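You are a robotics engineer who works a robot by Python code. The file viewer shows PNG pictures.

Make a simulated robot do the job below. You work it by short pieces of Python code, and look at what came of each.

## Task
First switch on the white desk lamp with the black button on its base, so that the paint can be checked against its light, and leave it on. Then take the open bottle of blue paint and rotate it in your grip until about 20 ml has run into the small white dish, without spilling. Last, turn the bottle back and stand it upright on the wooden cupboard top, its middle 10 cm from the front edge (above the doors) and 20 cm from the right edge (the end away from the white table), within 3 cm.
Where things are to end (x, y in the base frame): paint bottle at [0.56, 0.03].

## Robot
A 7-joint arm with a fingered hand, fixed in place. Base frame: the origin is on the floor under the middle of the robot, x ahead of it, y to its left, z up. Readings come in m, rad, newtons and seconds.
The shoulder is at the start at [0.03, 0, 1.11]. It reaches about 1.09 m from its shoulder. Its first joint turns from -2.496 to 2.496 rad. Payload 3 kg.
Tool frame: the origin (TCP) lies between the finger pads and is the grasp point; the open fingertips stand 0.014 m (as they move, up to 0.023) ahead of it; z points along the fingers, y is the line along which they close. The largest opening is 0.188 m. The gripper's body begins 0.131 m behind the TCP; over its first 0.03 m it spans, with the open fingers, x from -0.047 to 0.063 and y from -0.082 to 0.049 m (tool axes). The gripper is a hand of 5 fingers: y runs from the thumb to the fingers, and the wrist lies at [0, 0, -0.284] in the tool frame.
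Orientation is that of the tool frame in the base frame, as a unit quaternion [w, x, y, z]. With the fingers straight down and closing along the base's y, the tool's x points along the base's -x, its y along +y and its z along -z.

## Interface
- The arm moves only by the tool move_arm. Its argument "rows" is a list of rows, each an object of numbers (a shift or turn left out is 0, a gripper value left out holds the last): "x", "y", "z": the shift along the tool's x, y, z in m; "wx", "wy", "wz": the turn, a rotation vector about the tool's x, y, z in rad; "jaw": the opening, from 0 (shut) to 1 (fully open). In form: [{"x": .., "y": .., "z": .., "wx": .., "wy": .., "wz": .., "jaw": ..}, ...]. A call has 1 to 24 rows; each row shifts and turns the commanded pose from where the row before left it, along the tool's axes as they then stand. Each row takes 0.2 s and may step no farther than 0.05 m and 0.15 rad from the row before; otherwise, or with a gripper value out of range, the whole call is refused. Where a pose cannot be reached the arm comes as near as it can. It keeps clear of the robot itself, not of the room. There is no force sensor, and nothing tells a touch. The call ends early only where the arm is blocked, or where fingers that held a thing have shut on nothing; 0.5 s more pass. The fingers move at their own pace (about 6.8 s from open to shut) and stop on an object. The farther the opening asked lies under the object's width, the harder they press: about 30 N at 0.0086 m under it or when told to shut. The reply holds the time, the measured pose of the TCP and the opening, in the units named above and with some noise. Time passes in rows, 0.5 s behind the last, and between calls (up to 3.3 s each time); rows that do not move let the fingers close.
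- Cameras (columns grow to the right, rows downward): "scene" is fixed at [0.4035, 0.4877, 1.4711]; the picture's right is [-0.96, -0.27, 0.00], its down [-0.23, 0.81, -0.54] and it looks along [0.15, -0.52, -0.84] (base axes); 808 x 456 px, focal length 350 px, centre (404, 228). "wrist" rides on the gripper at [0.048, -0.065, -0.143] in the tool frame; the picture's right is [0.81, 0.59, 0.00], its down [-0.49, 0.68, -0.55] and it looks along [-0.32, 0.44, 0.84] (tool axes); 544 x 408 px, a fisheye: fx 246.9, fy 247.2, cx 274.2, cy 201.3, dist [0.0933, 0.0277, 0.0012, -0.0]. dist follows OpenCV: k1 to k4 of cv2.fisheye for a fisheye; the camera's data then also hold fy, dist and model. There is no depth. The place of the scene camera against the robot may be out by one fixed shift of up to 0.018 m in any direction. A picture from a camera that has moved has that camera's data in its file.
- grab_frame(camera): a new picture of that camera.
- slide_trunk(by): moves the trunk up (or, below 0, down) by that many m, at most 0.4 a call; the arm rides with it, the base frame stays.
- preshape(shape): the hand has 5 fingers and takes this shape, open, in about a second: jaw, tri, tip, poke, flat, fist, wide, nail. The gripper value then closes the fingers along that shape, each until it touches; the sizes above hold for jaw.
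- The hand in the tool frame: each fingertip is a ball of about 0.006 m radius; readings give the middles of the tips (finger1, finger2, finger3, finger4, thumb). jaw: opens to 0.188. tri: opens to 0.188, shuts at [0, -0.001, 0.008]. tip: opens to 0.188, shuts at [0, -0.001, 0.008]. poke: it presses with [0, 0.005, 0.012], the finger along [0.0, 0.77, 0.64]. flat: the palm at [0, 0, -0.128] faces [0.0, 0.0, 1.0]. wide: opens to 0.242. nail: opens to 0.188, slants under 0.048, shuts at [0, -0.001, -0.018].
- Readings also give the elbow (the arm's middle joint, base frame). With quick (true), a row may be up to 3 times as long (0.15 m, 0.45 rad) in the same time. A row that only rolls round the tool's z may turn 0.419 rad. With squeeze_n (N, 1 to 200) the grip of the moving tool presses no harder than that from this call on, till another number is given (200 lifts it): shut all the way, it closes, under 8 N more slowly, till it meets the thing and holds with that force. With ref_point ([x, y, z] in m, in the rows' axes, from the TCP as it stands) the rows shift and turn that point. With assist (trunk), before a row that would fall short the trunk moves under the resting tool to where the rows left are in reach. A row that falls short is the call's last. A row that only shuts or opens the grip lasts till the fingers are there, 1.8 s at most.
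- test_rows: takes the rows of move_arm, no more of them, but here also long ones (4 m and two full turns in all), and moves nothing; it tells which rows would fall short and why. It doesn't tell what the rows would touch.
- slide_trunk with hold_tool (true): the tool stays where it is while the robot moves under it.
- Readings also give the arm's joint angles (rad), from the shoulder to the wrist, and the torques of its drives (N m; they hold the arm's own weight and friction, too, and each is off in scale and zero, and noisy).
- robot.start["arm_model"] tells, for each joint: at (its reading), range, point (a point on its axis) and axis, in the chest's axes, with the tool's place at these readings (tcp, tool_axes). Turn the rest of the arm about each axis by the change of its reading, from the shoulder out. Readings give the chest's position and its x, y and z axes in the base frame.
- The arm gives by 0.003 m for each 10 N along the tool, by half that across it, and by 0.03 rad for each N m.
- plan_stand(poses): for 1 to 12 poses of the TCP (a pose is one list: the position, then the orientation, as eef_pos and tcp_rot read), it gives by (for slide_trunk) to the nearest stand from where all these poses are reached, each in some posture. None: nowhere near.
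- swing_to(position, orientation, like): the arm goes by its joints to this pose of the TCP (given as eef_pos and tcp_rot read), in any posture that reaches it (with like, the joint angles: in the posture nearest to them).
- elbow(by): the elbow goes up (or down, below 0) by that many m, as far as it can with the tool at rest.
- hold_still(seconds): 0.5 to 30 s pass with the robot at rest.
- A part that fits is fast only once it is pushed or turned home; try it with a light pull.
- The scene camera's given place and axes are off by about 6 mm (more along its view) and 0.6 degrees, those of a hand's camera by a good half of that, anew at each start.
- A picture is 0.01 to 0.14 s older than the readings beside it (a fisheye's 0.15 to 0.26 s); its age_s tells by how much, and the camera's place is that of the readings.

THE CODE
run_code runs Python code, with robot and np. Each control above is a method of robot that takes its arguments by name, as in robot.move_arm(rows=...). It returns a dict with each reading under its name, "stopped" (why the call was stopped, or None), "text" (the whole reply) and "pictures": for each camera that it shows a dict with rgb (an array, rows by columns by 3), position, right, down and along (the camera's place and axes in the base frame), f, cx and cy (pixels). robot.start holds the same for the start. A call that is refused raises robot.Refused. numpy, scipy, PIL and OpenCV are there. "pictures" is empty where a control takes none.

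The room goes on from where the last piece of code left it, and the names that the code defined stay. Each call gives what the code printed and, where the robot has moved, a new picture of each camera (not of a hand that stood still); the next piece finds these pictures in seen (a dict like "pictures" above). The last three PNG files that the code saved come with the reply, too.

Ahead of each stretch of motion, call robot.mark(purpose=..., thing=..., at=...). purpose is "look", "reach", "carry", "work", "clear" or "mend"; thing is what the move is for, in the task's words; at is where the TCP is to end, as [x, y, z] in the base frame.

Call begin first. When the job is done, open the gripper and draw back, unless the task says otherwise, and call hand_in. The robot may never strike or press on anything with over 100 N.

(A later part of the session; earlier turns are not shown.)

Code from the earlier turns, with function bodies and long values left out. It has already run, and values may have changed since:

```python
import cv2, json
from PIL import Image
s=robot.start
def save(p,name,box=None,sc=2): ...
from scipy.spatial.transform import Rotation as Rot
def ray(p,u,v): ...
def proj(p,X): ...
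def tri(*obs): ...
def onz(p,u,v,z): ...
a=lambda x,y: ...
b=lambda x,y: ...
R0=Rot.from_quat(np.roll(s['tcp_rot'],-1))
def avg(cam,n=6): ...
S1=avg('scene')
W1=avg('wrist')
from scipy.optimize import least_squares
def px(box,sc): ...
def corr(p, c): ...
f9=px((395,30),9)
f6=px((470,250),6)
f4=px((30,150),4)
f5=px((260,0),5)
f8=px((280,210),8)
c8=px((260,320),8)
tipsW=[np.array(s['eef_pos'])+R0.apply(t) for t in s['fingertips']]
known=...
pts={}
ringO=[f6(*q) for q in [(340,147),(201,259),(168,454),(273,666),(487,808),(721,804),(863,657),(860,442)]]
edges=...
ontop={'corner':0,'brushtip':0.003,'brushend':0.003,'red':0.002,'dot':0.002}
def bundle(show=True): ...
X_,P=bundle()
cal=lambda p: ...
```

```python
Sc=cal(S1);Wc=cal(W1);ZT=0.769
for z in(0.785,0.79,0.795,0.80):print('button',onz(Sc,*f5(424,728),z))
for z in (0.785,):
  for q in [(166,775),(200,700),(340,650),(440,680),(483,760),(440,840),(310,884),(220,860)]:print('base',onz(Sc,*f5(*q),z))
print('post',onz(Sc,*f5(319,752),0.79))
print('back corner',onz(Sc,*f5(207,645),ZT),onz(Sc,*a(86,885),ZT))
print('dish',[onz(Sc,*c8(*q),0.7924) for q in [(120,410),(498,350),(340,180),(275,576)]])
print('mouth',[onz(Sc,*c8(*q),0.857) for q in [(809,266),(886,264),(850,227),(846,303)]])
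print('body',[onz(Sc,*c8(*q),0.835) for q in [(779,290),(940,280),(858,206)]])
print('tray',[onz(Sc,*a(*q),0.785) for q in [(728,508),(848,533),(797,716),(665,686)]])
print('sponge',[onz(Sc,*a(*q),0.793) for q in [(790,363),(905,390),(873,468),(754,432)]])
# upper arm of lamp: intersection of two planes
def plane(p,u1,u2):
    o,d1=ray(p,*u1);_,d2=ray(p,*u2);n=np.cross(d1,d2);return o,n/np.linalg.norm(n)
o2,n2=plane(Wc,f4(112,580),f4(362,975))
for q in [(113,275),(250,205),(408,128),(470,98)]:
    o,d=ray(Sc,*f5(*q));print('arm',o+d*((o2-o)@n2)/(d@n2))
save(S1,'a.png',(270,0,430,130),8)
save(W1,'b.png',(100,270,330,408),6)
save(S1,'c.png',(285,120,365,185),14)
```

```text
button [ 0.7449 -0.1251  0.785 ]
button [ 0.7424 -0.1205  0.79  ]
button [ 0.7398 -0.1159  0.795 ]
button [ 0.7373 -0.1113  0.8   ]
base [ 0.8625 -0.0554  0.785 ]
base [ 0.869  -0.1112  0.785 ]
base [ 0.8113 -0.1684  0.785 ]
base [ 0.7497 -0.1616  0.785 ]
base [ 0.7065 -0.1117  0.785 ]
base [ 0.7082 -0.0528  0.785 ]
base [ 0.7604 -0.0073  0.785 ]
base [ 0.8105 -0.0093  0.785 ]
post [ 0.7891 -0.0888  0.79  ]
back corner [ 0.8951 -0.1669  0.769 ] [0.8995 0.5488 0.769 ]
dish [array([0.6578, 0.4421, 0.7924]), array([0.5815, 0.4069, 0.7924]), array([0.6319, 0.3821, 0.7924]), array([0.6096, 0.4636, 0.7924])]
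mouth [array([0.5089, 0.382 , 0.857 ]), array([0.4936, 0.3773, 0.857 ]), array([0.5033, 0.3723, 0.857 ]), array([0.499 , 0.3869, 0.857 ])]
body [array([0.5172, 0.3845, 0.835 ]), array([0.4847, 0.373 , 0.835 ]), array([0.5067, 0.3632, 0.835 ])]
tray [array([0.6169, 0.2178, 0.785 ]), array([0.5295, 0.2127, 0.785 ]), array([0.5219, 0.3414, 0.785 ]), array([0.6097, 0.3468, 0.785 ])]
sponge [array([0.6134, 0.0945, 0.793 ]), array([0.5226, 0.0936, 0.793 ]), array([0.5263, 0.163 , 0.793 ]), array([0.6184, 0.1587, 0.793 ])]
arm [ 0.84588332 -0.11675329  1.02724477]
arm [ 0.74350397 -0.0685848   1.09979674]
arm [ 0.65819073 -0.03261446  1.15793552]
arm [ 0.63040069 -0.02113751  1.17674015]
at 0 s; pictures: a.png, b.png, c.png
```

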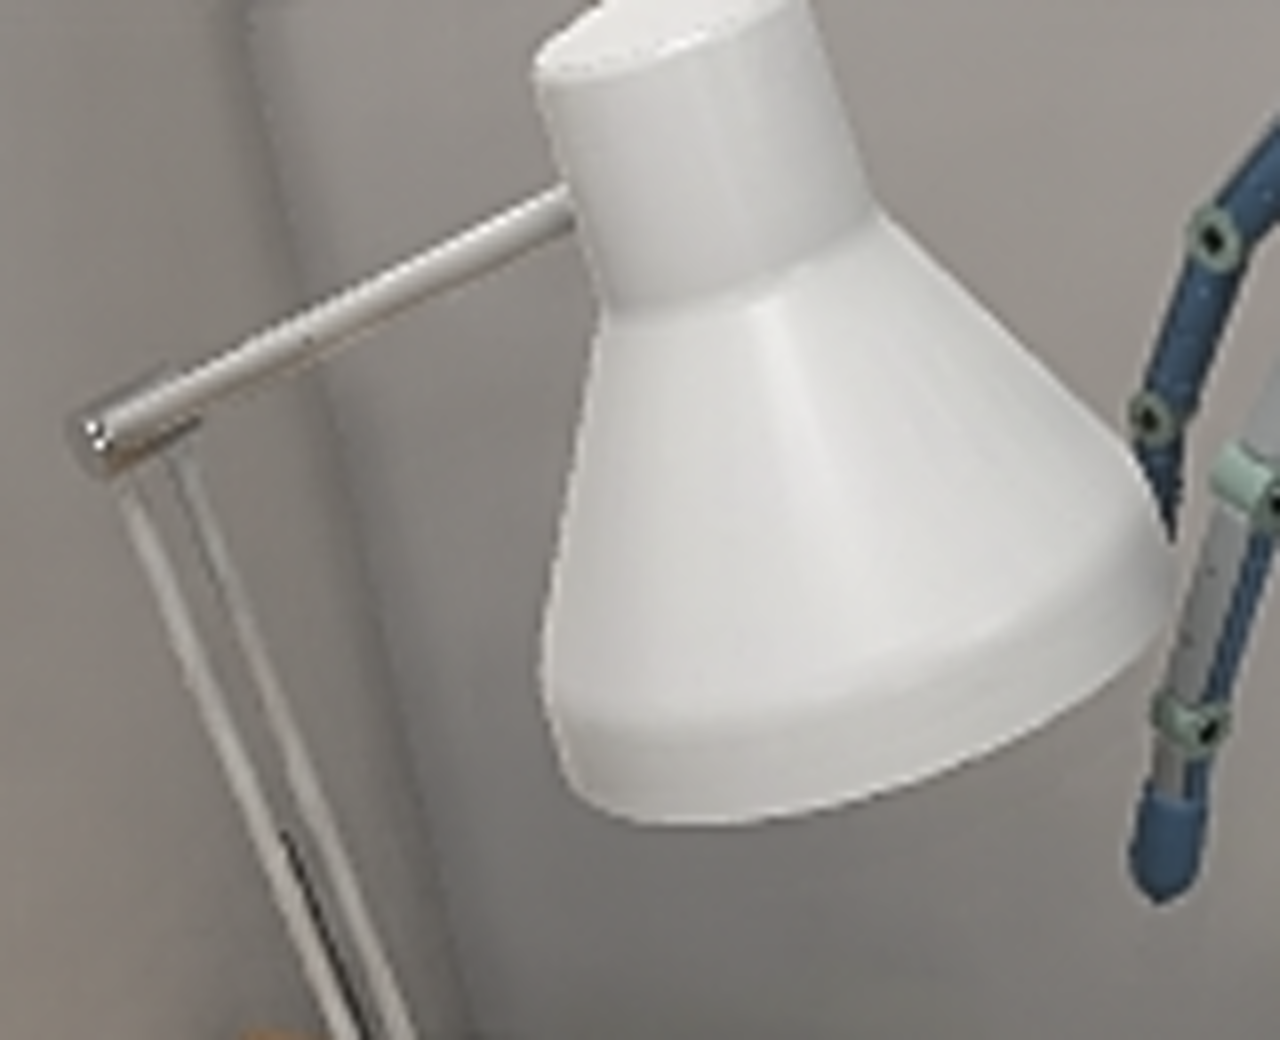

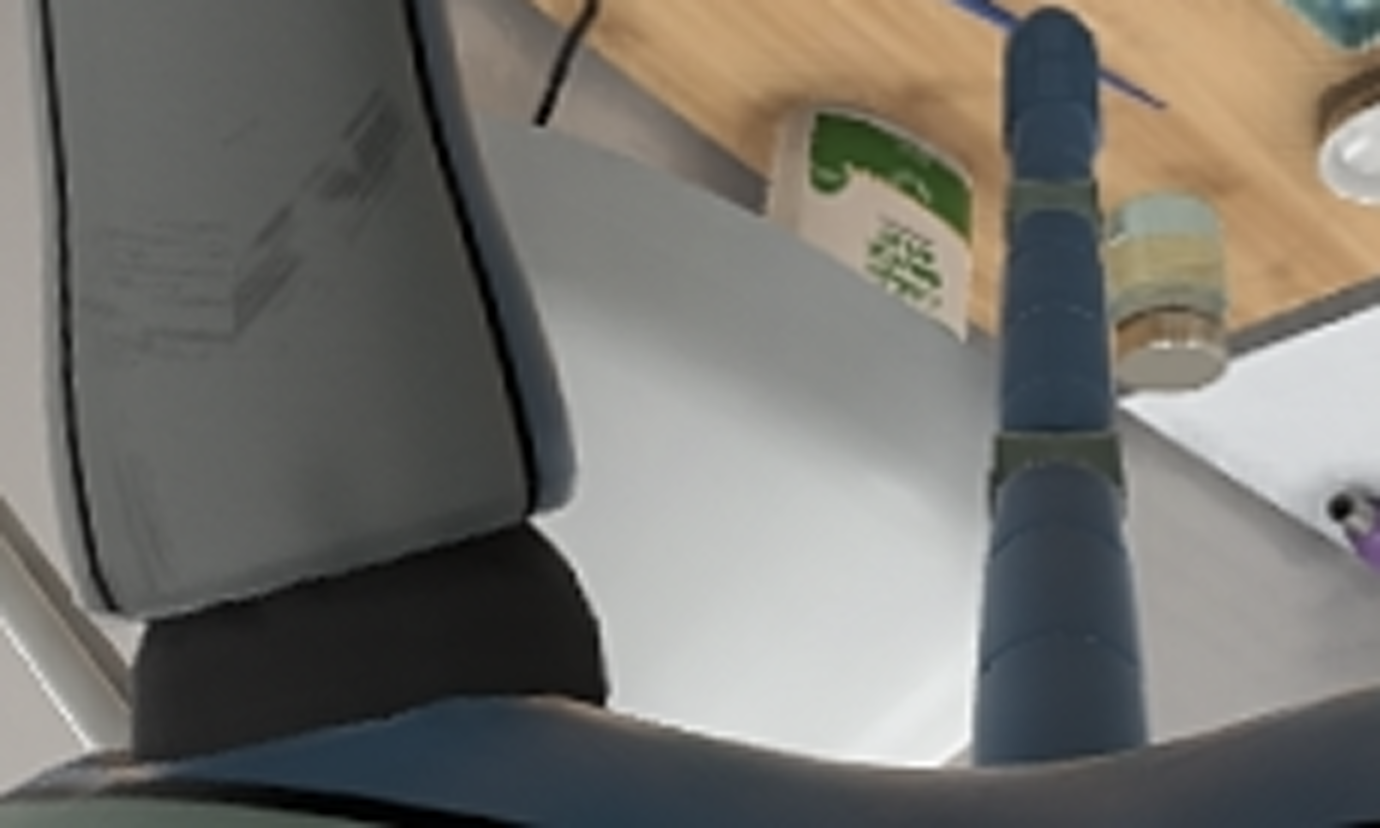

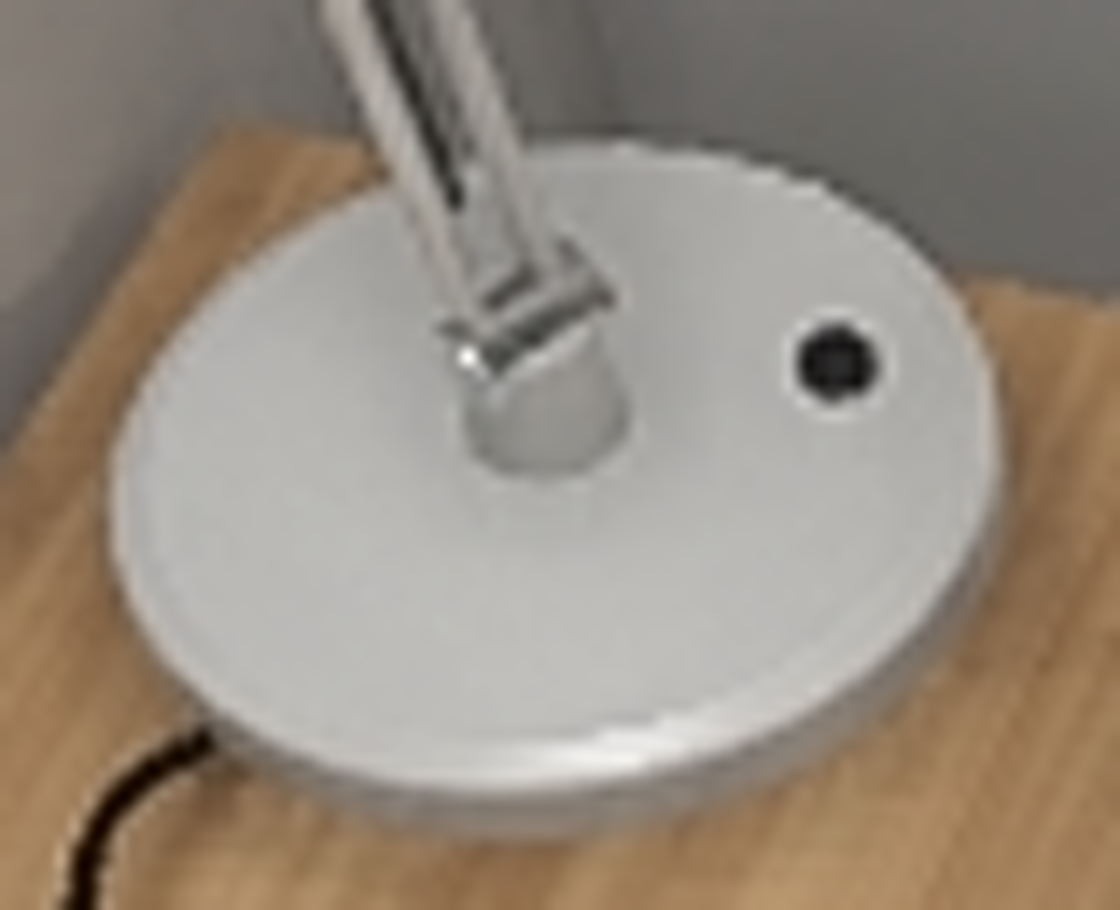

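```python
g8=px((270,0),8);g6=px((100,270),6)
rimS=[g8(*q) for q in [(562,770),(600,808),(700,826),(800,815),(900,788),(1000,748),(1100,685),(1160,625),(1177,580)]]
rimW=[g6(*q) for q in [(480,118),(540,128),(650,162),(770,218),(880,280),(985,352)]]
def circ(c,ax,r,n=360):
    ax=np.array(ax,float)/np.linalg.norm(ax);u=np.cross(ax,[0.1,1,0.01]);u/=np.linalg.norm(u);v=np.cross(ax,u)
    t=np.linspace(0,2*np.pi,n);return np.array(c)+r*(np.outer(np.cos(t),u)+np.outer(np.sin(t),v))
def res(x):
    c=x[:3];az,tl,r=x[3:6];ax=np.array([np.sin(tl)*np.cos(az),np.sin(tl)*np.sin(az),-np.cos(tl)]);o_=[]
    for p,L in((Sc,rimS),(Wc,rimW)):
        for uv in L:
            o,d=ray(p,*uv);X=o+d*((c-o)@ax)/(d@ax);o_.append((np.linalg.norm(X-c)-r)*abs(d@ax)/0.001)
    v=c[:2]-[0.8477,-0.1199];o_.append((np.arctan2(v[1],v[0])-az)/0.03);o_.append((az-np.radians(155))/0.03)
    return o_
o=least_squares(res,[0.59,0,1.09,2.7,0.3,0.065]);print(o.x,o.cost)
SH=o.x;az,tl=SH[3:5];SHax=np.array([np.sin(tl)*np.cos(az),np.sin(tl)*np.sin(az),-np.cos(tl)])
prof=[(0,SH[5]),(0.015,SH[5]),(0.035,0.053),(0.06,0.04),(0.085,0.028),(0.11,0.028),(0.135,0.028)]
shade=np.vstack([circ(SH[:3]-h*SHax,SHax,r,60) for h,r in prof])
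def overlay(p,pc,Xs,name,box=None,sc=3,col=(255,0,0)):
    im=np.asarray(p['rgb'],np.uint8);box=box or (0,0,im.shape[1],im.shape[0])
    im=cv2.resize(im[box[1]:box[3],box[0]:box[2]],None,fx=sc,fy=sc,interpolation=cv2.INTER_CUBIC).copy()
    for uv in np.atleast_2d(proj(pc,Xs)):
        cv2.circle(im,(int(round((uv[0]-box[0]+.5)*sc-.5)),int(round((uv[1]-box[1]+.5)*sc-.5))),1,col,-1)
    Image.fromarray(im).save(name)
overlay(S1,Sc,shade,'a.png',(270,0,430,130),6);overlay(W1,Wc,shade,'b.png',(100,270,330,408),4)
print(shade.min(0),shade.max(0))
AM=s['arm_model']
def fk(q,chest):
    R=np.eye(3);t=np.zeros(3);ptsl=[]
    for i in range(7):
        p=np.array(AM['point'][i]);ax=np.array(AM['axis'][i]);ptsl.append(R@p+t+chest)
        Ri=Rot.from_rotvec(ax*(q[i]-AM['at'][i])).as_matrix()
        t=t+R@(p-Ri@p);R=R@Ri
    return R@np.array(AM['tcp'])+t+chest,R@np.array(AM['tool_axes']).T,np.array(ptsl)
print(fk(s['joint angles'],np.array(s['chest position'])))
print(fk(np.zeros(7),np.array(s['chest position'])))
```

```text
[ 5.91643573e-01 -2.04039087e-03  1.08866280e+00  2.70506647e+00
  3.22999999e-01  6.77114557e-02] 1.2894605563222752
[ 0.52681607 -0.07114667  1.0671705 ] [0.66078424 0.06500426 1.22555846]
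(array([ 0.46317326, -0.0801759 ,  1.05873107]), array([[-9.99998826e-01,  1.18645590e-03, -1.25658243e-03],
       [ 1.18701406e-03,  9.99999537e-01, -4.43496467e-04],
       [ 1.25621561e-03, -4.44987528e-04, -9.99999132e-01]]), array([[ 2.96000000e-02, -1.00000000e-04,  1.11070000e+00],
       [ 5.97006991e-02, -2.89247491e-03,  1.31270000e+00],
       [ 1.17586764e-01, -1.43953185e-02,  1.41839800e+00],
       [ 3.07845461e-01, -6.75352122e-02,  1.51024701e+00],
       [ 3.58861810e-01, -7.16500866e-02,  1.47767448e+00],
       [ 4.63530026e-01, -8.00067728e-02,  1.34263082e+00],
       [ 4.63454632e-01, -8.00213826e-02,  1.28263087e+00]]))
(array([ 0.24273963, -0.00605545,  2.11744952]), array([[ 2.06674872e-05, -1.00000034e+00,  6.22482332e-06],
       [ 1.00000032e+00,  2.06673146e-05, -2.79488497e-05],
       [ 2.77887294e-05,  6.22540294e-06,  1.00000002e+00]]), array([[ 2.96000000e-02, -1.00000000e-04,  1.11070000e+00],
       [ 5.98299183e-02, -5.48461477e-05,  1.31270000e+00],
       [ 5.98320475e-02, -6.07426932e-03,  1.43360884e+00],
       [ 1.85186165e-01, -6.06835278e-03,  1.61177955e+00],
       [ 1.85165447e-01, -6.10279121e-03,  1.67244724e+00],
       [ 2.42681691e-01, -6.05943675e-03,  1.83354951e+00],
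       [ 2.42683016e-01, -6.04915145e-03,  1.89354951e+00]]))
at 0 s; pictures: a.png, b.png
```

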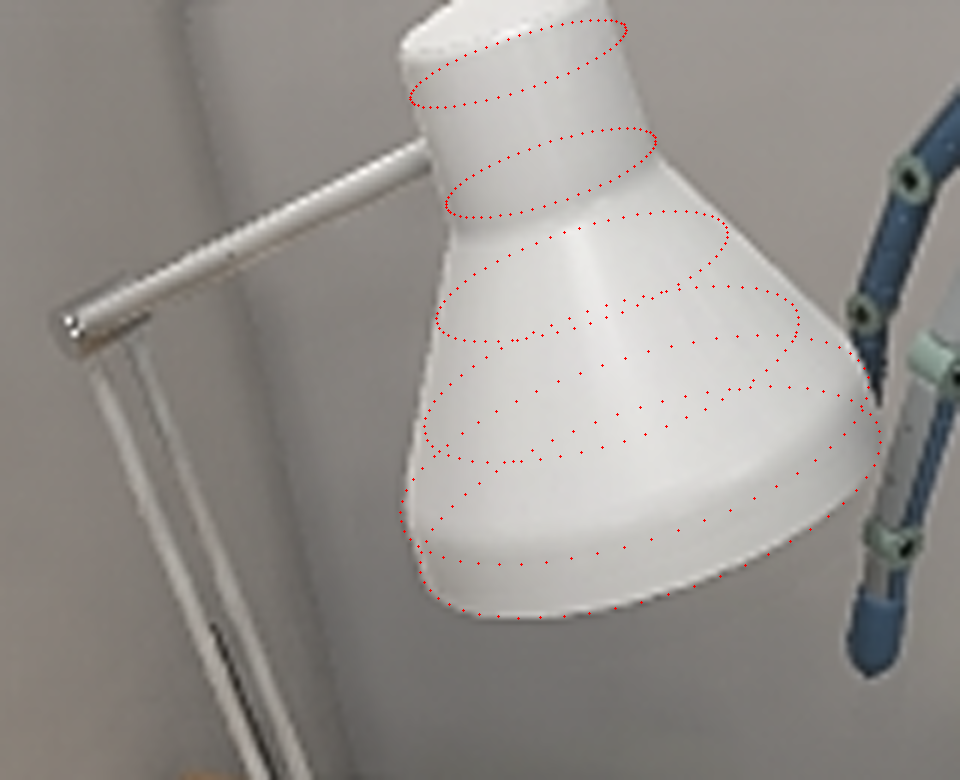

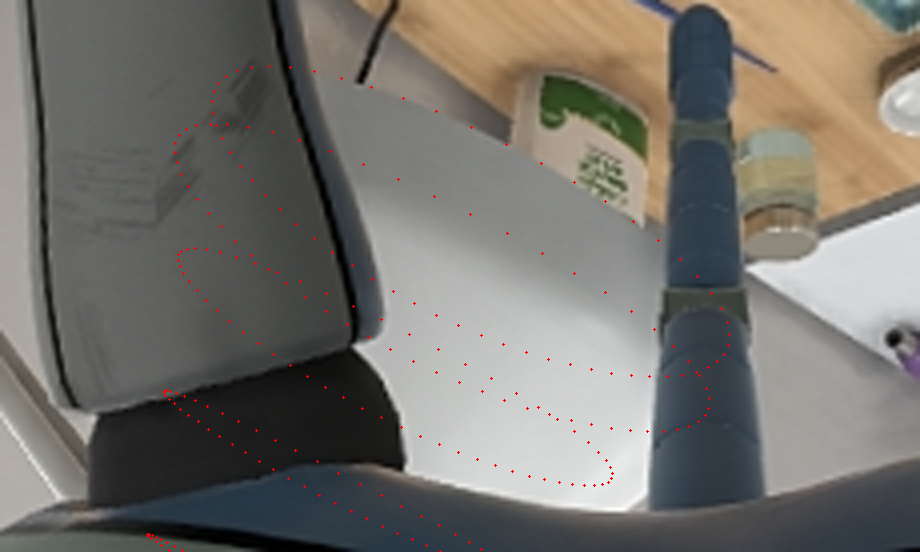

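```python
D=np.radians
def Rz(a):return Rot.from_rotvec([0,0,a])
def Ry(a):return Rot.from_rotvec([0,a,0])
def hv(az):return np.array([np.cos(D(az)),np.sin(D(az)),0])
def down(yaz):  # fingers straight down, tool y toward azimuth yaz
    y=hv(yaz);z=np.array([0,0,-1.]);return Rot.from_matrix(np.array([np.cross(y,z),y,z]).T)
def lean(az,ang): # turn that leans the up direction toward azimuth az
    return Rot.from_rotvec(np.cross([0,0,1],hv(az))*D(ang))
def quat(R):return np.roll(R.as_quat(),1).tolist()
def pose(r):return np.array(r['eef_pos']),Rot.from_quat(np.roll(r['tcp_rot'],-1))
CMD=[np.array([0.463,-0.08,1.06]),down(90)];LAST=s
def torows(path,start=None):
    p,R=start or CMD;rows=[]
    for w in path:
        d=R.inv().apply(w[0]-p);v=(R.inv()*w[1]).as_rotvec()
        row=dict(zip(('x','y','z','wx','wy','wz'),map(float,np.r_[d,v])))
        if len(w)>2 and w[2] is not None:row['jaw']=float(w[2])
        rows.append(row);p,R=w[0],w[1]
    return rows
def steps(rows):return len(rows),round(max(np.linalg.norm([r['x'],r['y'],r['z']]) for r in rows),4),round(max(np.linalg.norm([r['wx'],r['wy'],r['wz']]) for r in rows),4)
def show(r):
    for k in('stopped','time','eef_pos','tcp_rot','grip_width','fingertips','joint angles','joint torques','elbow','chest position'):print(k,r.get(k))
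def go(path,quiet=False,**kw):
    global LAST
    r=robot.move_arm(rows=torows(path),**kw);LAST=r;p,R=pose(r)
    CMD[0],CMD[1]=np.array(path[-1][0]),path[-1][1]
    if not quiet or r['stopped']:
        print(r['text']);print('err',(p-CMD[0]).round(4),np.degrees((R*CMD[1].inv()).as_rotvec()).round(2))
    if r['stopped']:CMD[0],CMD[1]=p,R
    return r
def ease(n,ramp=3):
    v=np.minimum(1,np.minimum(np.arange(1,n+1),np.arange(n,0,-1))/(ramp+0.));return np.cumsum(v)/v.sum()
def bez(Ps,t):
    Ps=[np.array(p,float) for p in Ps]
    while len(Ps)>1:Ps=[(1-t)*u+t*v for u,v in zip(Ps,Ps[1:])]
    return Ps[0]
def slerp(A,B,t):return A*Rot.from_rotvec((A.inv()*B).as_rotvec()*t)
def line(p,R,n,via=(),jaw=None,start=None,ramp=3):
    p0,Ra=start or CMD
    return [(bez([p0,*via,p],t),slerp(Ra,R,t),jaw) for t in ease(n,ramp)]
# segmented arm model
dS=0.0607
def fk2(q,cz=1.1957):
    p=np.array([0.03,0,cz]);R=Rz(-q[0]);L=[p.copy()]
    def adv(d):
        nonlocal p;p=p+R.apply([0,0,d]);L.append(p.copy())
    for i in range(3):R=R*Ry(q[1]);adv(dS)
    for i in range(2):R=R*Rot.from_rotvec([q[2],0,0]);adv(dS)
    for i in range(4):R=R*Ry(q[3]);adv(dS)
    R=R*Rz(q[4]);adv(0.056)
    for i in range(3):R=R*Ry(q[5]);adv(dS if i<2 else 0.06)
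    R=R*Rz(q[6]+np.pi/2);adv(0.0939);adv(0.13)
    return p,R,np.array(L)
p,R,L=fk2(AM['at']);print(p,R.as_matrix().round(3));print(L.round(3))
lo,hi=np.array(AM['range']).T
def ik(p,R,q0,cz=1.1957):
    def f(q):
        a_,b_,_=fk2(q,cz);return np.r_[(a_-p)*100,(b_*R.inv()).as_rotvec()*30,(q-q0)*np.array([1,3,2,4,1,3,1])*0.1,q[2]*0.1]
    o=least_squares(f,np.clip(q0,lo+1e-3,hi-1e-3),bounds=(lo,hi));return o.x,np.linalg.norm(o.fun[:6])
print('wall',onz(Sc,442,248,0),onz(Sc,560,277,0))
cands={'btn':([0.735,-0.118,0.80],lean(190,45)*down(150)),
'pick':([0.501,0.38,0.82],lean(25,22)*down(205)),
'pour':([0.66,0.44,0.84],lean(205,78)*down(205)),
'place':([0.56,0.03,0.82],lean(165,22)*down(-15))}
for n,(p,R) in cands.items():
    q0=np.array(AM['at']);q0[0]=-np.arctan2(p[1],p[0]);q0[6]=0 if n=='place' else -2.5
    q,e=ik(np.array(p),R,q0);print(n,q.round(2),round(e,3),robot.plan_stand(poses=[list(p)+quat(R)])['text'])
```

```text
[ 0.46375577 -0.07997844  1.05960264] [[-1.     0.001  0.   ]
 [ 0.001  1.    -0.   ]
 [-0.    -0.    -1.   ]]
[[ 3.000e-02  0.000e+00  1.196e+00]
 [ 4.000e-02 -1.000e-03  1.256e+00]
 [ 6.000e-02 -3.000e-03  1.313e+00]
 [ 8.900e-02 -6.000e-03  1.366e+00]
 [ 1.180e-01 -1.400e-02  1.419e+00]
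 [ 1.450e-01 -2.900e-02  1.471e+00]
 [ 1.920e-01 -4.400e-02  1.507e+00]
 [ 2.490e-01 -5.800e-02  1.521e+00]
 [ 3.080e-01 -6.800e-02  1.511e+00]
 [ 3.590e-01 -7.200e-02  1.479e+00]
 [ 4.060e-01 -7.500e-02  1.448e+00]
 [ 4.440e-01 -7.800e-02  1.401e+00]
 [ 4.640e-01 -8.000e-02  1.344e+00]
 [ 4.640e-01 -8.000e-02  1.284e+00]
 [ 4.640e-01 -8.000e-02  1.190e+00]
 [ 4.640e-01 -8.000e-02  1.060e+00]]
wall [ 0.4489 -0.3356  0.    ] [-0.0988 -0.3369  0.    ]
btn [ 0.39  0.5  -0.04  0.3  -0.89 -0.14 -1.94] 0.002 by: 0.0
pick [-0.64  0.64  0.   -0.11  0.08  0.63 -2.93] 5.408 by: None
pour [-1.27  0.64  0.32  0.23  0.21 -0.32 -3.  ] 0.002 by: 0.0
place [-0.02  0.36 -0.2   0.46  0.39 -0.04  0.26] 0.001 by: 0.0
at 0 s; pictures: scene, wrist
```

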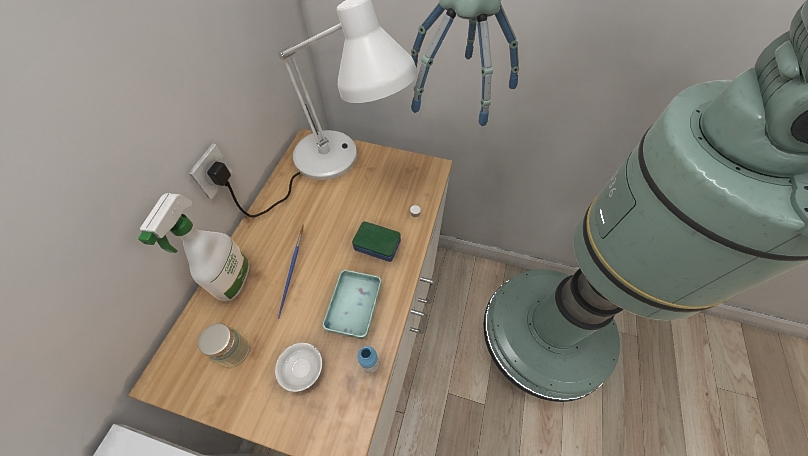

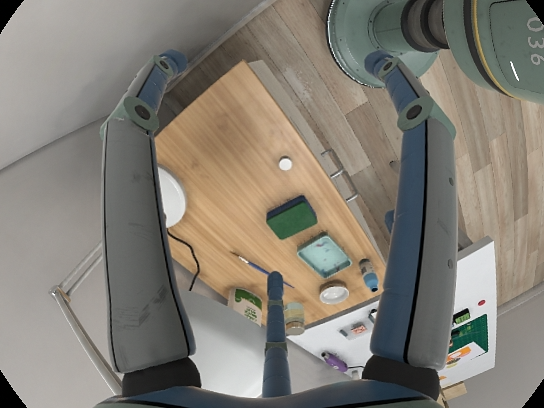

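```python
lamparm=np.vstack([np.linspace([0.787,-0.088,0.80],[0.848,-0.12,1.027],25),np.linspace([0.848,-0.12,1.027],[0.63,-0.02,1.177],30)])
obst=np.vstack([shade,lamparm])
def dense(L):return np.vstack([np.linspace(u,v,6) for u,v in zip(L,L[1:])])
def clear(q,cz):
    L=dense(fk2(q,cz)[2][:-1]);return round(float(np.min(np.linalg.norm(L[:,None]-obst[None],axis=2))),3)
def gap(az):return down(az+72)   # the gap between fingers 3 and 4 faces azimuth az
print(gap(0).inv().apply([1,0,0]))
def best(p,R,cz):
    out=[]
    for j5 in(-1.2,0,1.2):
      for j6 in (-.3,.3):
        q0=np.array([-np.arctan2(p[1],p[0]),0.35,0,0.35,j5,j6,0.]);q,e=ik(np.array(p),R,q0,cz)
        m=np.min(np.minimum(q-lo,hi-q)*np.array([1,3,2,4,1,3,1]));out.append((e>0.05,-m,e,q))
    out.sort(key=lambda t:t[:3]);return out[0][3],out[0][2]
for cz in(1.196,1.10,1.0):
    print('cz',cz)
    for n,p,R in [('btn',[0.735,-0.118,0.80],lean(190,42)*down(140))]+[('pick%d'%L_,[0.501,0.38,0.82],lean(L_,24)*gap(L_+180)) for L_ in(100,127,160,217)]+[('pour%d'%f,np.array([0.62,0.424,0.85])-0.045*hv(f),lean(f,72)*gap(f)) for f in(140,215,240,260,280)]+[('place%d'%L_,[0.56,0.03,0.82],lean(L_,24)*gap(L_+180)) for L_ in(127,150,180)]:
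        q,e=best(p,R,cz);print(' ',n,q.round(2),round(e,2),clear(q,cz),fk2(q,cz)[2][8].round(2))
```

```text
[-0.95105652  0.30901699  0.        ]
cz 1.196
  btn [0.28 0.5  0.03 0.29 2.   0.12 1.58] 0.0 0.106 [ 0.43 -0.13  1.21]
  pick100 [-0.85  0.65 -0.02 -0.1  -0.34  0.6   0.97] 2.44 0.372 [0.32 0.34 1.17]
  pick127 [-0.9   0.56 -0.01  0.06 -0.41  0.46  0.7 ] 0.0 0.401 [0.3  0.35 1.21]
  pick160 [-0.92  0.46  0.02  0.26 -0.64  0.24  0.47] 0.0 0.39 [0.29 0.33 1.27]
  pick217 [-0.59  0.39 -0.1   0.39 -1.13 -0.01  0.04] 0.0 0.296 [0.33 0.26 1.3 ]
  pour140 [-0.97  0.65 -0.04  0.04  1.9  -0.46  0.85] 8.53 0.39 [0.25 0.37 1.12]
  pour215 [-0.67  0.55  0.03  0.32 -0.   -0.35  1.89] 0.0 0.273 [0.35 0.24 1.14]
  pour240 [-0.34  0.58 -0.02  0.25 -0.8  -0.32  2.17] 0.0 0.164 [0.41 0.15 1.13]
  pour260 [-0.31  0.65  0.04  0.1  -1.49 -0.35  2.72] 0.77 0.117 [0.43 0.11 1.1 ]
  pour280 [-0.28  0.65  0.04  0.06  1.35  0.42 -0.26] 5.59 0.085 [0.44 0.1  1.11]
  place127 [-0.51  0.39  0.21  0.38  1.89 -0.18 -2.23] 0.01 0.099 [0.41 0.11 1.3 ]
  place150 [-0.2   0.37 -0.06  0.45  1.36 -0.09 -1.81] 0.01 0.099 [0.4  0.1  1.31]
  place180 [ 0.08  0.35 -0.25  0.48 -0.27 -0.1  -0.56] 0.0 0.091 [0.39 0.06 1.31]
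cz 1.1
  btn [ 0.39  0.41 -0.06  0.34 -1.26 -0.11 -1.34] 0.0 0.107 [ 0.41 -0.13  1.21]
  pick100 [-0.85  0.59 -0.02 -0.1  -0.36  0.66  0.92] 1.77 0.368 [0.32 0.35 1.14]
  pick127 [-0.89  0.48 -0.02  0.1  -0.4   0.48  0.67] 0.0 0.394 [0.3  0.35 1.2 ]
  pick160 [-0.94  0.38  0.03  0.28 -0.59  0.27  0.37] 0.0 0.39 [0.28 0.32 1.26]
  pick217 [-0.76  0.31  0.08  0.41 -0.51  0.06 -0.81] 0.0 0.294 [0.32 0.23 1.28]
  pour140 [-0.98  0.65 -0.04 -0.02 -1.24  0.51 -2.51] 5.77 0.414 [0.25 0.38 1.04]
  pour215 [-0.7   0.45  0.07  0.4  -0.05 -0.35  1.86] 0.0 0.27 [0.35 0.23 1.14]
  pour240 [-0.44  0.47  0.06  0.33 -0.86 -0.32  2.17] 0.0 0.164 [0.41 0.15 1.13]
  pour260 [-0.29  0.54  0.03  0.19 -1.5  -0.36  2.68] 0.0 0.111 [0.45 0.11 1.1 ]
  pour280 [-0.3   0.62  0.07  0.04 -1.79 -0.46  3.  ] 2.94 0.108 [0.46 0.1  1.05]
  place127 [-0.27  0.31 -0.04  0.41 -0.69  0.19  0.6 ] 0.0 0.099 [0.38 0.12 1.29]
  place150 [-0.09  0.27 -0.24  0.47 -0.2   0.06 -0.05] 0.0 0.099 [0.35 0.12 1.29]
  place180 [ 0.02  0.26 -0.2   0.51 -0.96 -0.06  0.04] 0.0 0.091 [0.36 0.06 1.3 ]
cz 1.0
  btn [ 0.44  0.33 -0.11  0.35 -1.67 -0.12 -0.83] 0.0 0.107 [ 0.39 -0.11  1.19]
  pick100 [-0.87  0.51 -0.01 -0.06 -0.36  0.68  0.89] 2.24 0.371 [0.31 0.34 1.12]
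  pick127 [-0.96  0.43  0.03  0.08 -0.42  0.54  0.57] 0.01 0.391 [0.29 0.34 1.17]
  pick160 [-0.98  0.32  0.06  0.27 -0.56  0.34  0.24] 0.0 0.39 [0.27 0.3  1.23]
  pick217 [-0.78  0.24  0.11  0.4  -0.37  0.14 -0.99] 0.0 0.293 [0.3  0.2  1.26]
  pour140 [-0.99  0.62 -0.05 -0.06 -1.26  0.55 -2.71] 4.3 0.426 [0.25 0.39 0.98]
  pour215 [-0.79  0.35  0.21  0.43 -0.14 -0.3   1.72] 0.0 0.257 [0.34 0.2  1.13]
  pour240 [-0.6   0.38  0.23  0.37  2.03  0.28 -0.9 ] 0.0 0.166 [0.4  0.13 1.12]
  pour260 [-0.33  0.45  0.06  0.25  1.57  0.35 -0.39] 0.0 0.116 [0.44 0.11 1.09]
  pour280 [-0.26  0.63  0.04 -0.06  1.28  0.51  0.24] 0.78 0.134 [0.47 0.09 0.98]
  place127 [-0.37  0.24  0.07  0.4  -0.72  0.27  0.44] 0.0 0.099 [0.35 0.09 1.26]
  place150 [-0.15  0.2  -0.13  0.46 -0.23  0.14 -0.2 ] 0.0 0.099 [0.32 0.1  1.27]
  place180 [-0.19  0.17  0.21  0.5  -1.14  0.12 -0.31] 0.0 0.091 [ 0.32 -0.02  1.27]
at 0 s; pictures: none, as the robot has not moved
```

```python
def handpts(p,R,rad=(0.037,0.08,0.095,0.10)):
    out=[]
    for ang in(-18,54,126,198,270):
        out.append(dense([np.r_[r*hv(ang)[:2],z] for r,z in zip(rad,(-0.128,-0.072,-0.025,0.008))]))
    return p+R.apply(np.vstack(out))
def dist(A,B):return float(np.min(np.linalg.norm(np.atleast_2d(A)[:,None]-B[None],axis=2)))
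def check(path,rad=(0.037,0.08,0.095,0.10)):
    q=np.array(LAST['joint angles']);cz=LAST['chest position'][2]
    for w in [tuple(CMD)]+path:
        q,e=ik(w[0],w[1],q,cz);H=handpts(w[0],w[1],rad)
        print(w[0].round(3),q.round(2),round(e,2),'arm',clear(q,cz),'fing',round(dist(H,obst),3),'cam',round(dist(w[0]+w[1].apply([0.048,-0.065,-0.143]),obst),3),'zmin',H[:,2].min().round(3))
    print(steps(torows(path)));print(robot.test_rows(rows=torows(path))['text'])
Rb=lean(192,44)*down(140)
path=line([0.56,-0.14,0.94],slerp(CMD[1],Rb,0.55),8,via=[[0.46,-0.13,1.01]],ramp=2)
check(path)
```

```text
[ 0.463 -0.08   1.06 ] [ 0.1   0.17  0.09  0.41 -0.19  0.33 -1.66] 0.0 arm 0.114 fing 0.012 cam 0.185 zmin 1.052
[ 0.463 -0.087  1.053] [ 0.13  0.16  0.09  0.43 -0.19  0.31 -1.7 ] 0.0 arm 0.115 fing 0.018 cam 0.187 zmin 1.042
[ 0.466 -0.1    1.038] [ 0.16  0.16  0.09  0.45 -0.22  0.25 -1.77] 0.0 arm 0.115 fing 0.027 cam 0.19 zmin 1.022
[ 0.474 -0.111  1.022] [ 0.2   0.16  0.09  0.48 -0.25  0.2  -1.83] 0.0 arm 0.115 fing 0.034 cam 0.19 zmin 1.001
[ 0.486 -0.12   1.005] [ 0.23  0.17  0.1   0.49 -0.29  0.15 -1.9 ] 0.0 arm 0.113 fing 0.04 cam 0.189 zmin 0.979
[ 0.502 -0.128  0.987] [ 0.25  0.19  0.11  0.5  -0.32  0.11 -1.97] 0.0 arm 0.11 fing 0.048 cam 0.186 zmin 0.957
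[ 0.522 -0.134  0.969] [ 0.26  0.21  0.12  0.5  -0.35  0.07 -2.03] 0.0 arm 0.105 fing 0.055 cam 0.182 zmin 0.933
[ 0.546 -0.138  0.95 ] [ 0.26  0.23  0.14  0.49 -0.4   0.03 -2.1 ] 0.0 arm 0.101 fing 0.063 cam 0.177 zmin 0.908
[ 0.56 -0.14  0.94] [ 0.25  0.25  0.16  0.48 -0.42  0.02 -2.14] 0.0 arm 0.101 fing 0.067 cam 0.176 zmin 0.896
(8, np.float64(0.0313), np.float64(0.09))
every row is in reach
fingertips at the last pose, as now bent (base frame): [[0.499, -0.21, 0.902], [0.483, -0.094, 0.895], [0.579, -0.041, 0.939], [0.654, -0.125, 0.973], [0.604, -0.229, 0.95]]
at 0 s; pictures: scene, wrist
```

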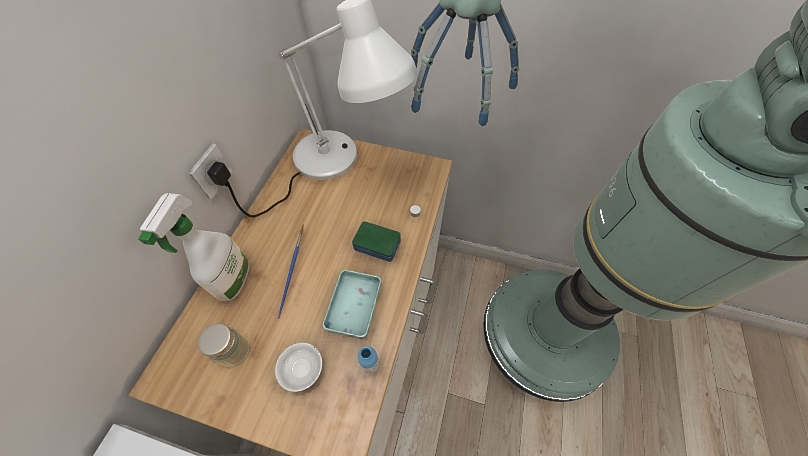

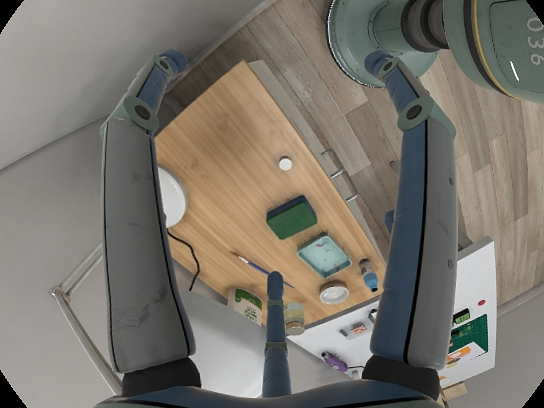

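```python
robot.mark(purpose='reach',thing='black button of the desk lamp',at=[0.741,-0.118,0.81])
r=go(path)
r=robot.preshape(shape='poke');LAST=r;print(r['text'])
S2=avg('scene',4);W2=avg('wrist',4)
save(S2,'a.png',(270,0,560,200),4);save(W2,'b.png',None,2.5)
```

```text
time: 2.3
eef_pos: [0.5618, -0.138, 0.9382]
tcp_rot: [0.208, -0.224, 0.951, -0.046]
grip_width: 0.1877
shape: jaw
fingertips: [[0.0952, -0.0313, 0.0084], [0.059, 0.0809, 0.0085], [-0.0589, 0.081, 0.0085], [-0.0956, -0.0308, 0.008], [-0.0006, -0.0999, 0.0071]]
joint angles: [0.239, 0.251, 0.182, 0.478, -0.538, 0.026, -2.049]
joint torques: [0.29, -12.79, -1.71, -0.92, -0.09, -0.3, 0.11]
elbow: [0.3306, -0.1436, 1.4062]
joints allow a turn about the tool's z of: [6.283, -1.571]
trunk travel left (down, up): [-0.219, 0.271]
chest position: [-0.0003, -0.0002, 1.1957]
chest axes: [[1.0, 0.0, -0.0001], [0.0, 1.0, 0.0001], [0.0001, -0.0001, 1.0]]
err [ 0.0018  0.002  -0.0018] [0.22 0.14 0.04]
time: 3.9
eef_pos: [0.5616, -0.1381, 0.9384]
tcp_rot: [0.208, -0.224, 0.951, -0.046]
grip_width: 0.0001
shape: poke
fingertips: [[0.0154, -0.005, -0.049], [0.0081, 0.0108, -0.0476], [-0.0088, 0.0105, -0.047], [-0.0136, -0.0047, -0.0493], [-0.0008, 0.0086, 0.0072]]
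joint angles: [0.239, 0.251, 0.18, 0.478, -0.538, 0.026, -2.047]
joint torques: [-0.37, -12.32, -1.28, -0.87, -0.15, -0.35, 0.07]
elbow: [0.3306, -0.1436, 1.4062]
trunk travel left (down, up): [-0.219, 0.271]
chest position: [-0.0004, -0.0001, 1.1957]
chest axes: [[1.0, 0.0, 0.0], [0.0, 1.0, 0.0], [0.0, 0.0, 1.0]]
at 4 s; pictures: scene, wrist, a.png, b.png
```

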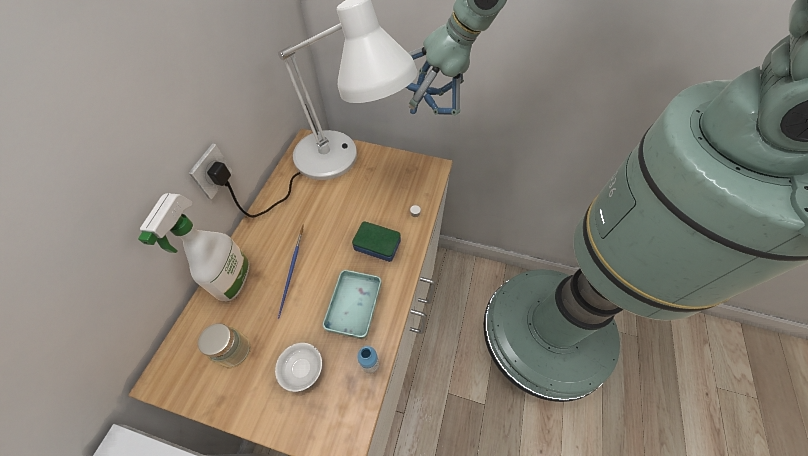

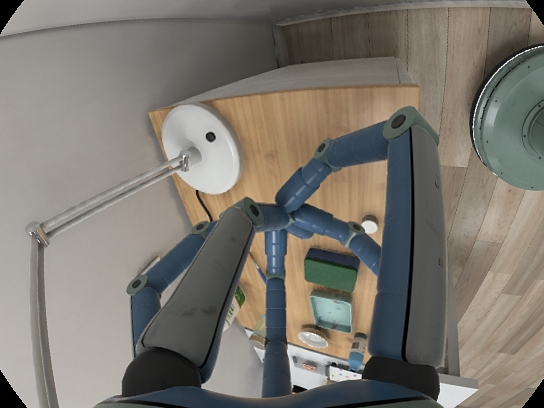

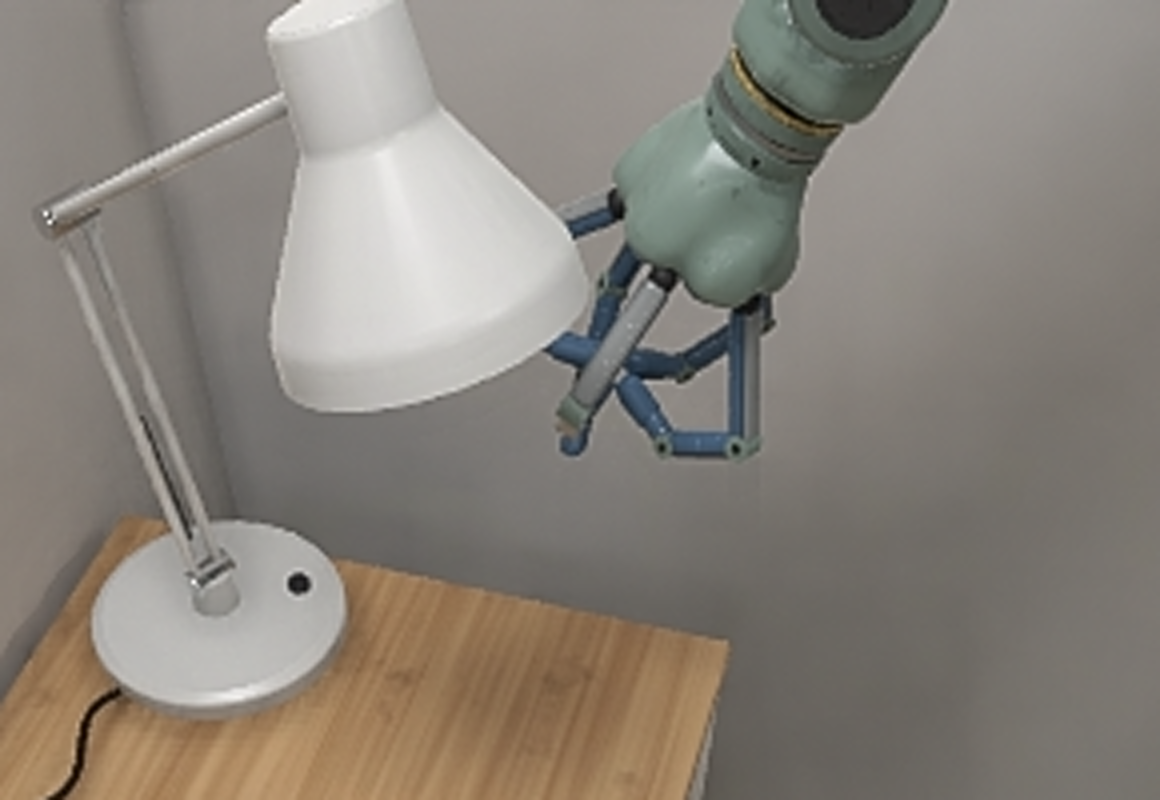

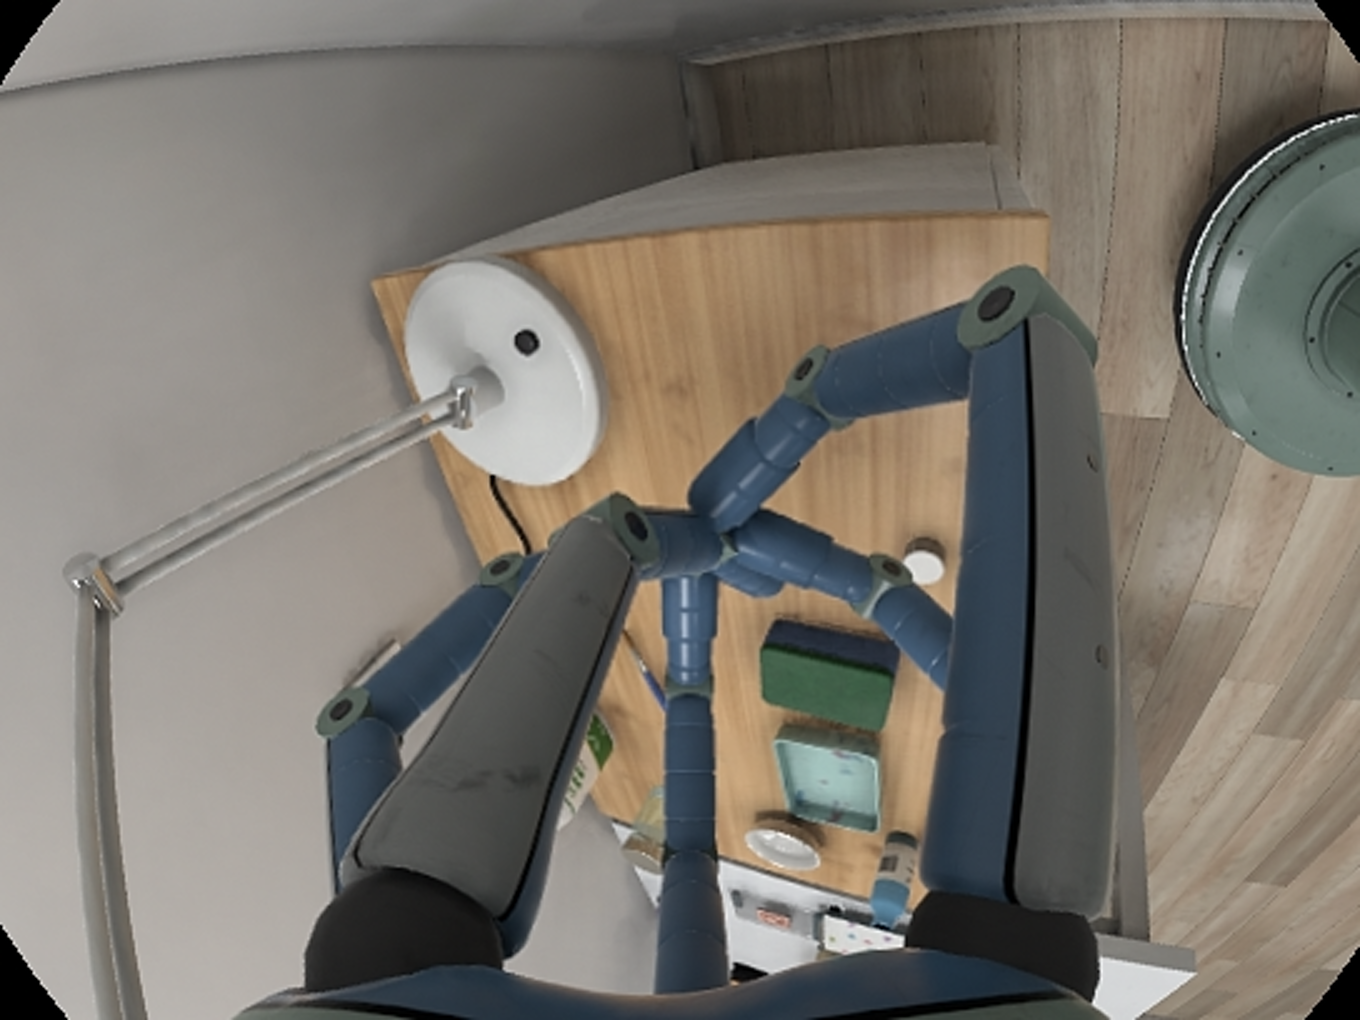

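```python
def blob(p,uv,rad,thr):
    g=np.asarray(p['rgb']).mean(2);u,v=int(round(uv[0])),int(round(uv[1]));w=np.clip(thr-g[v-rad:v+rad+1,u-rad:u+rad+1],0,40)
    yy,xx=np.mgrid[v-rad:v+rad+1,u-rad:u+rad+1];return (float((w*xx).sum()/w.sum()),float((w*yy).sum()/w.sum()))
pts['button']=[(S1,blob(S1,(344.3,145.3),5,125)),(W2,blob(W2,(210,136.4),8,125))];print(pts['button'][0][1],pts['button'][1][1])
pts['corner'].append((W2,b(1049,215)));pts['cap'].append((W2,b(924,566)));pts['dish'].append((W2,b(783,848)));pts['lampelbow'].append((W2,b(86,573)))
pts['bcorner']=[(S1,f5(207,645)),(W2,b(371,282))];ontop['bcorner']=0
edges['right']+=[(W2,b(1049,215)),(W2,b(371,282))]
h4=px((270,0),4);p2,R2=pose(LAST)
known.append((S1,p2+R2.apply(LAST['fingertips'][4]),h4(573,444),1.))
X_,P=bundle();Sc=cal(S1)
for n,us,uw in[('f2 knuckle2',h4(662,446),b(882,585))]:
    X,e=tri((Sc,*us),(cal(W2),*uw));print(n,R2.inv().apply(X-p2),e)
save(W2,'b.png',(150,90,260,205),9)
```

```text
(344.23935363434845, 145.39621981099057) (210.30349392957203, 136.3990276328078)
cost 21.38987986653506 n 69
[-0.0003  0.0071  0.0101 -0.0078 -0.0008 -0.0025] [-0.0004  0.0007 -0.0008  0.0034 -0.0016  0.0012] [ 0.1994  0.2624 -0.9612  0.7661  0.4598 -0.1698]
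sd top 0.001755991778018161
corner [ 0.4605 -0.1704  0.7648] [0.0011 0.0012 0.0021]
cap [0.5105 0.0197 0.7789] [0.0011 0.0013 0.002 ]
brushtip [0.751  0.1301 0.772 ] [0.0022 0.0017 0.0022]
brushend [0.7056 0.3467 0.768 ] [0.002  0.002  0.0023]
jar [0.761  0.4272 0.8443] [0.0023 0.0021 0.003 ]
sponge [0.5701 0.1289 0.7916] [0.0016 0.0016 0.0026]
mouth [0.5018 0.3776 0.8548] [0.0014 0.0019 0.0027]
dish [0.6205 0.4225 0.7897] [0.0015 0.0021 0.0025]
red [0.5681 0.2449 0.7681] [0.0016 0.0017 0.0022]
dot [0.5797 0.2987 0.768 ] [0.0017 0.0018 0.0023]
lampelbow [ 0.8409 -0.1171  1.031 ] [0.002  0.0013 0.0013]
button [ 0.7421 -0.1212  0.7872] [0.0022 0.0014 0.0023]
bcorner [ 0.8958 -0.1693  0.766 ] [0.003  0.0016 0.0021]
[-0.   0.6  0.8 -1.  -0.1 -0.3 -0.1  0.2 -0.3  0.6 -0.3  0.2 -0.5 -0.1
 -0.1 -0.4  0.4  0.  -0.3 -0.7 -0.3 -0.1 -0.2 -0.5 -0.8 -0.1 -1.   1.7
  0.4 -0.1 -0.1  0.1  0.2 -0.1 -0.1  0.4  0.1  0.1 -0.2 -0.  -0.1 -0.1
  0.1  0.1 -0.4 -0.6  0.3 -0.4  0.2  0.1  0.7  0.2 -0.4  0.3  0.4  0.1
 -0.7  0.2 -0.1  0.1 -0.6 -0.1 -1.  -0.8  0.4  0.8 -0.6  0.2  0.1  0.1
 -0.4 -0.4  0.2 -0.3  1.1 -0.6 -1.1  1.5  0.2 -0.2  0.1  0.7 -0.6  0.8
  0.6 -1.3  1.1 -0.4 -0.2  0.3 -0.2  0.1  0.  -0.1  0.1  0.1  0.   0.1
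  0.  -0.2 -0.1 -0.1 -0.   0.1 -0.1  0.  -0.2 -0.1  0.2 -0.1 -0.   1.3
 -1.6  0.9  2.7  0.9 -2.   0.3  0.3 -0.3  0.   0.  -0.  -0.   0.  -0.1]
f2 knuckle2 [ 0.03011617  0.03575773 -0.03690475] [0.0002, 0.0002]
at 4 s; pictures: b.png
```

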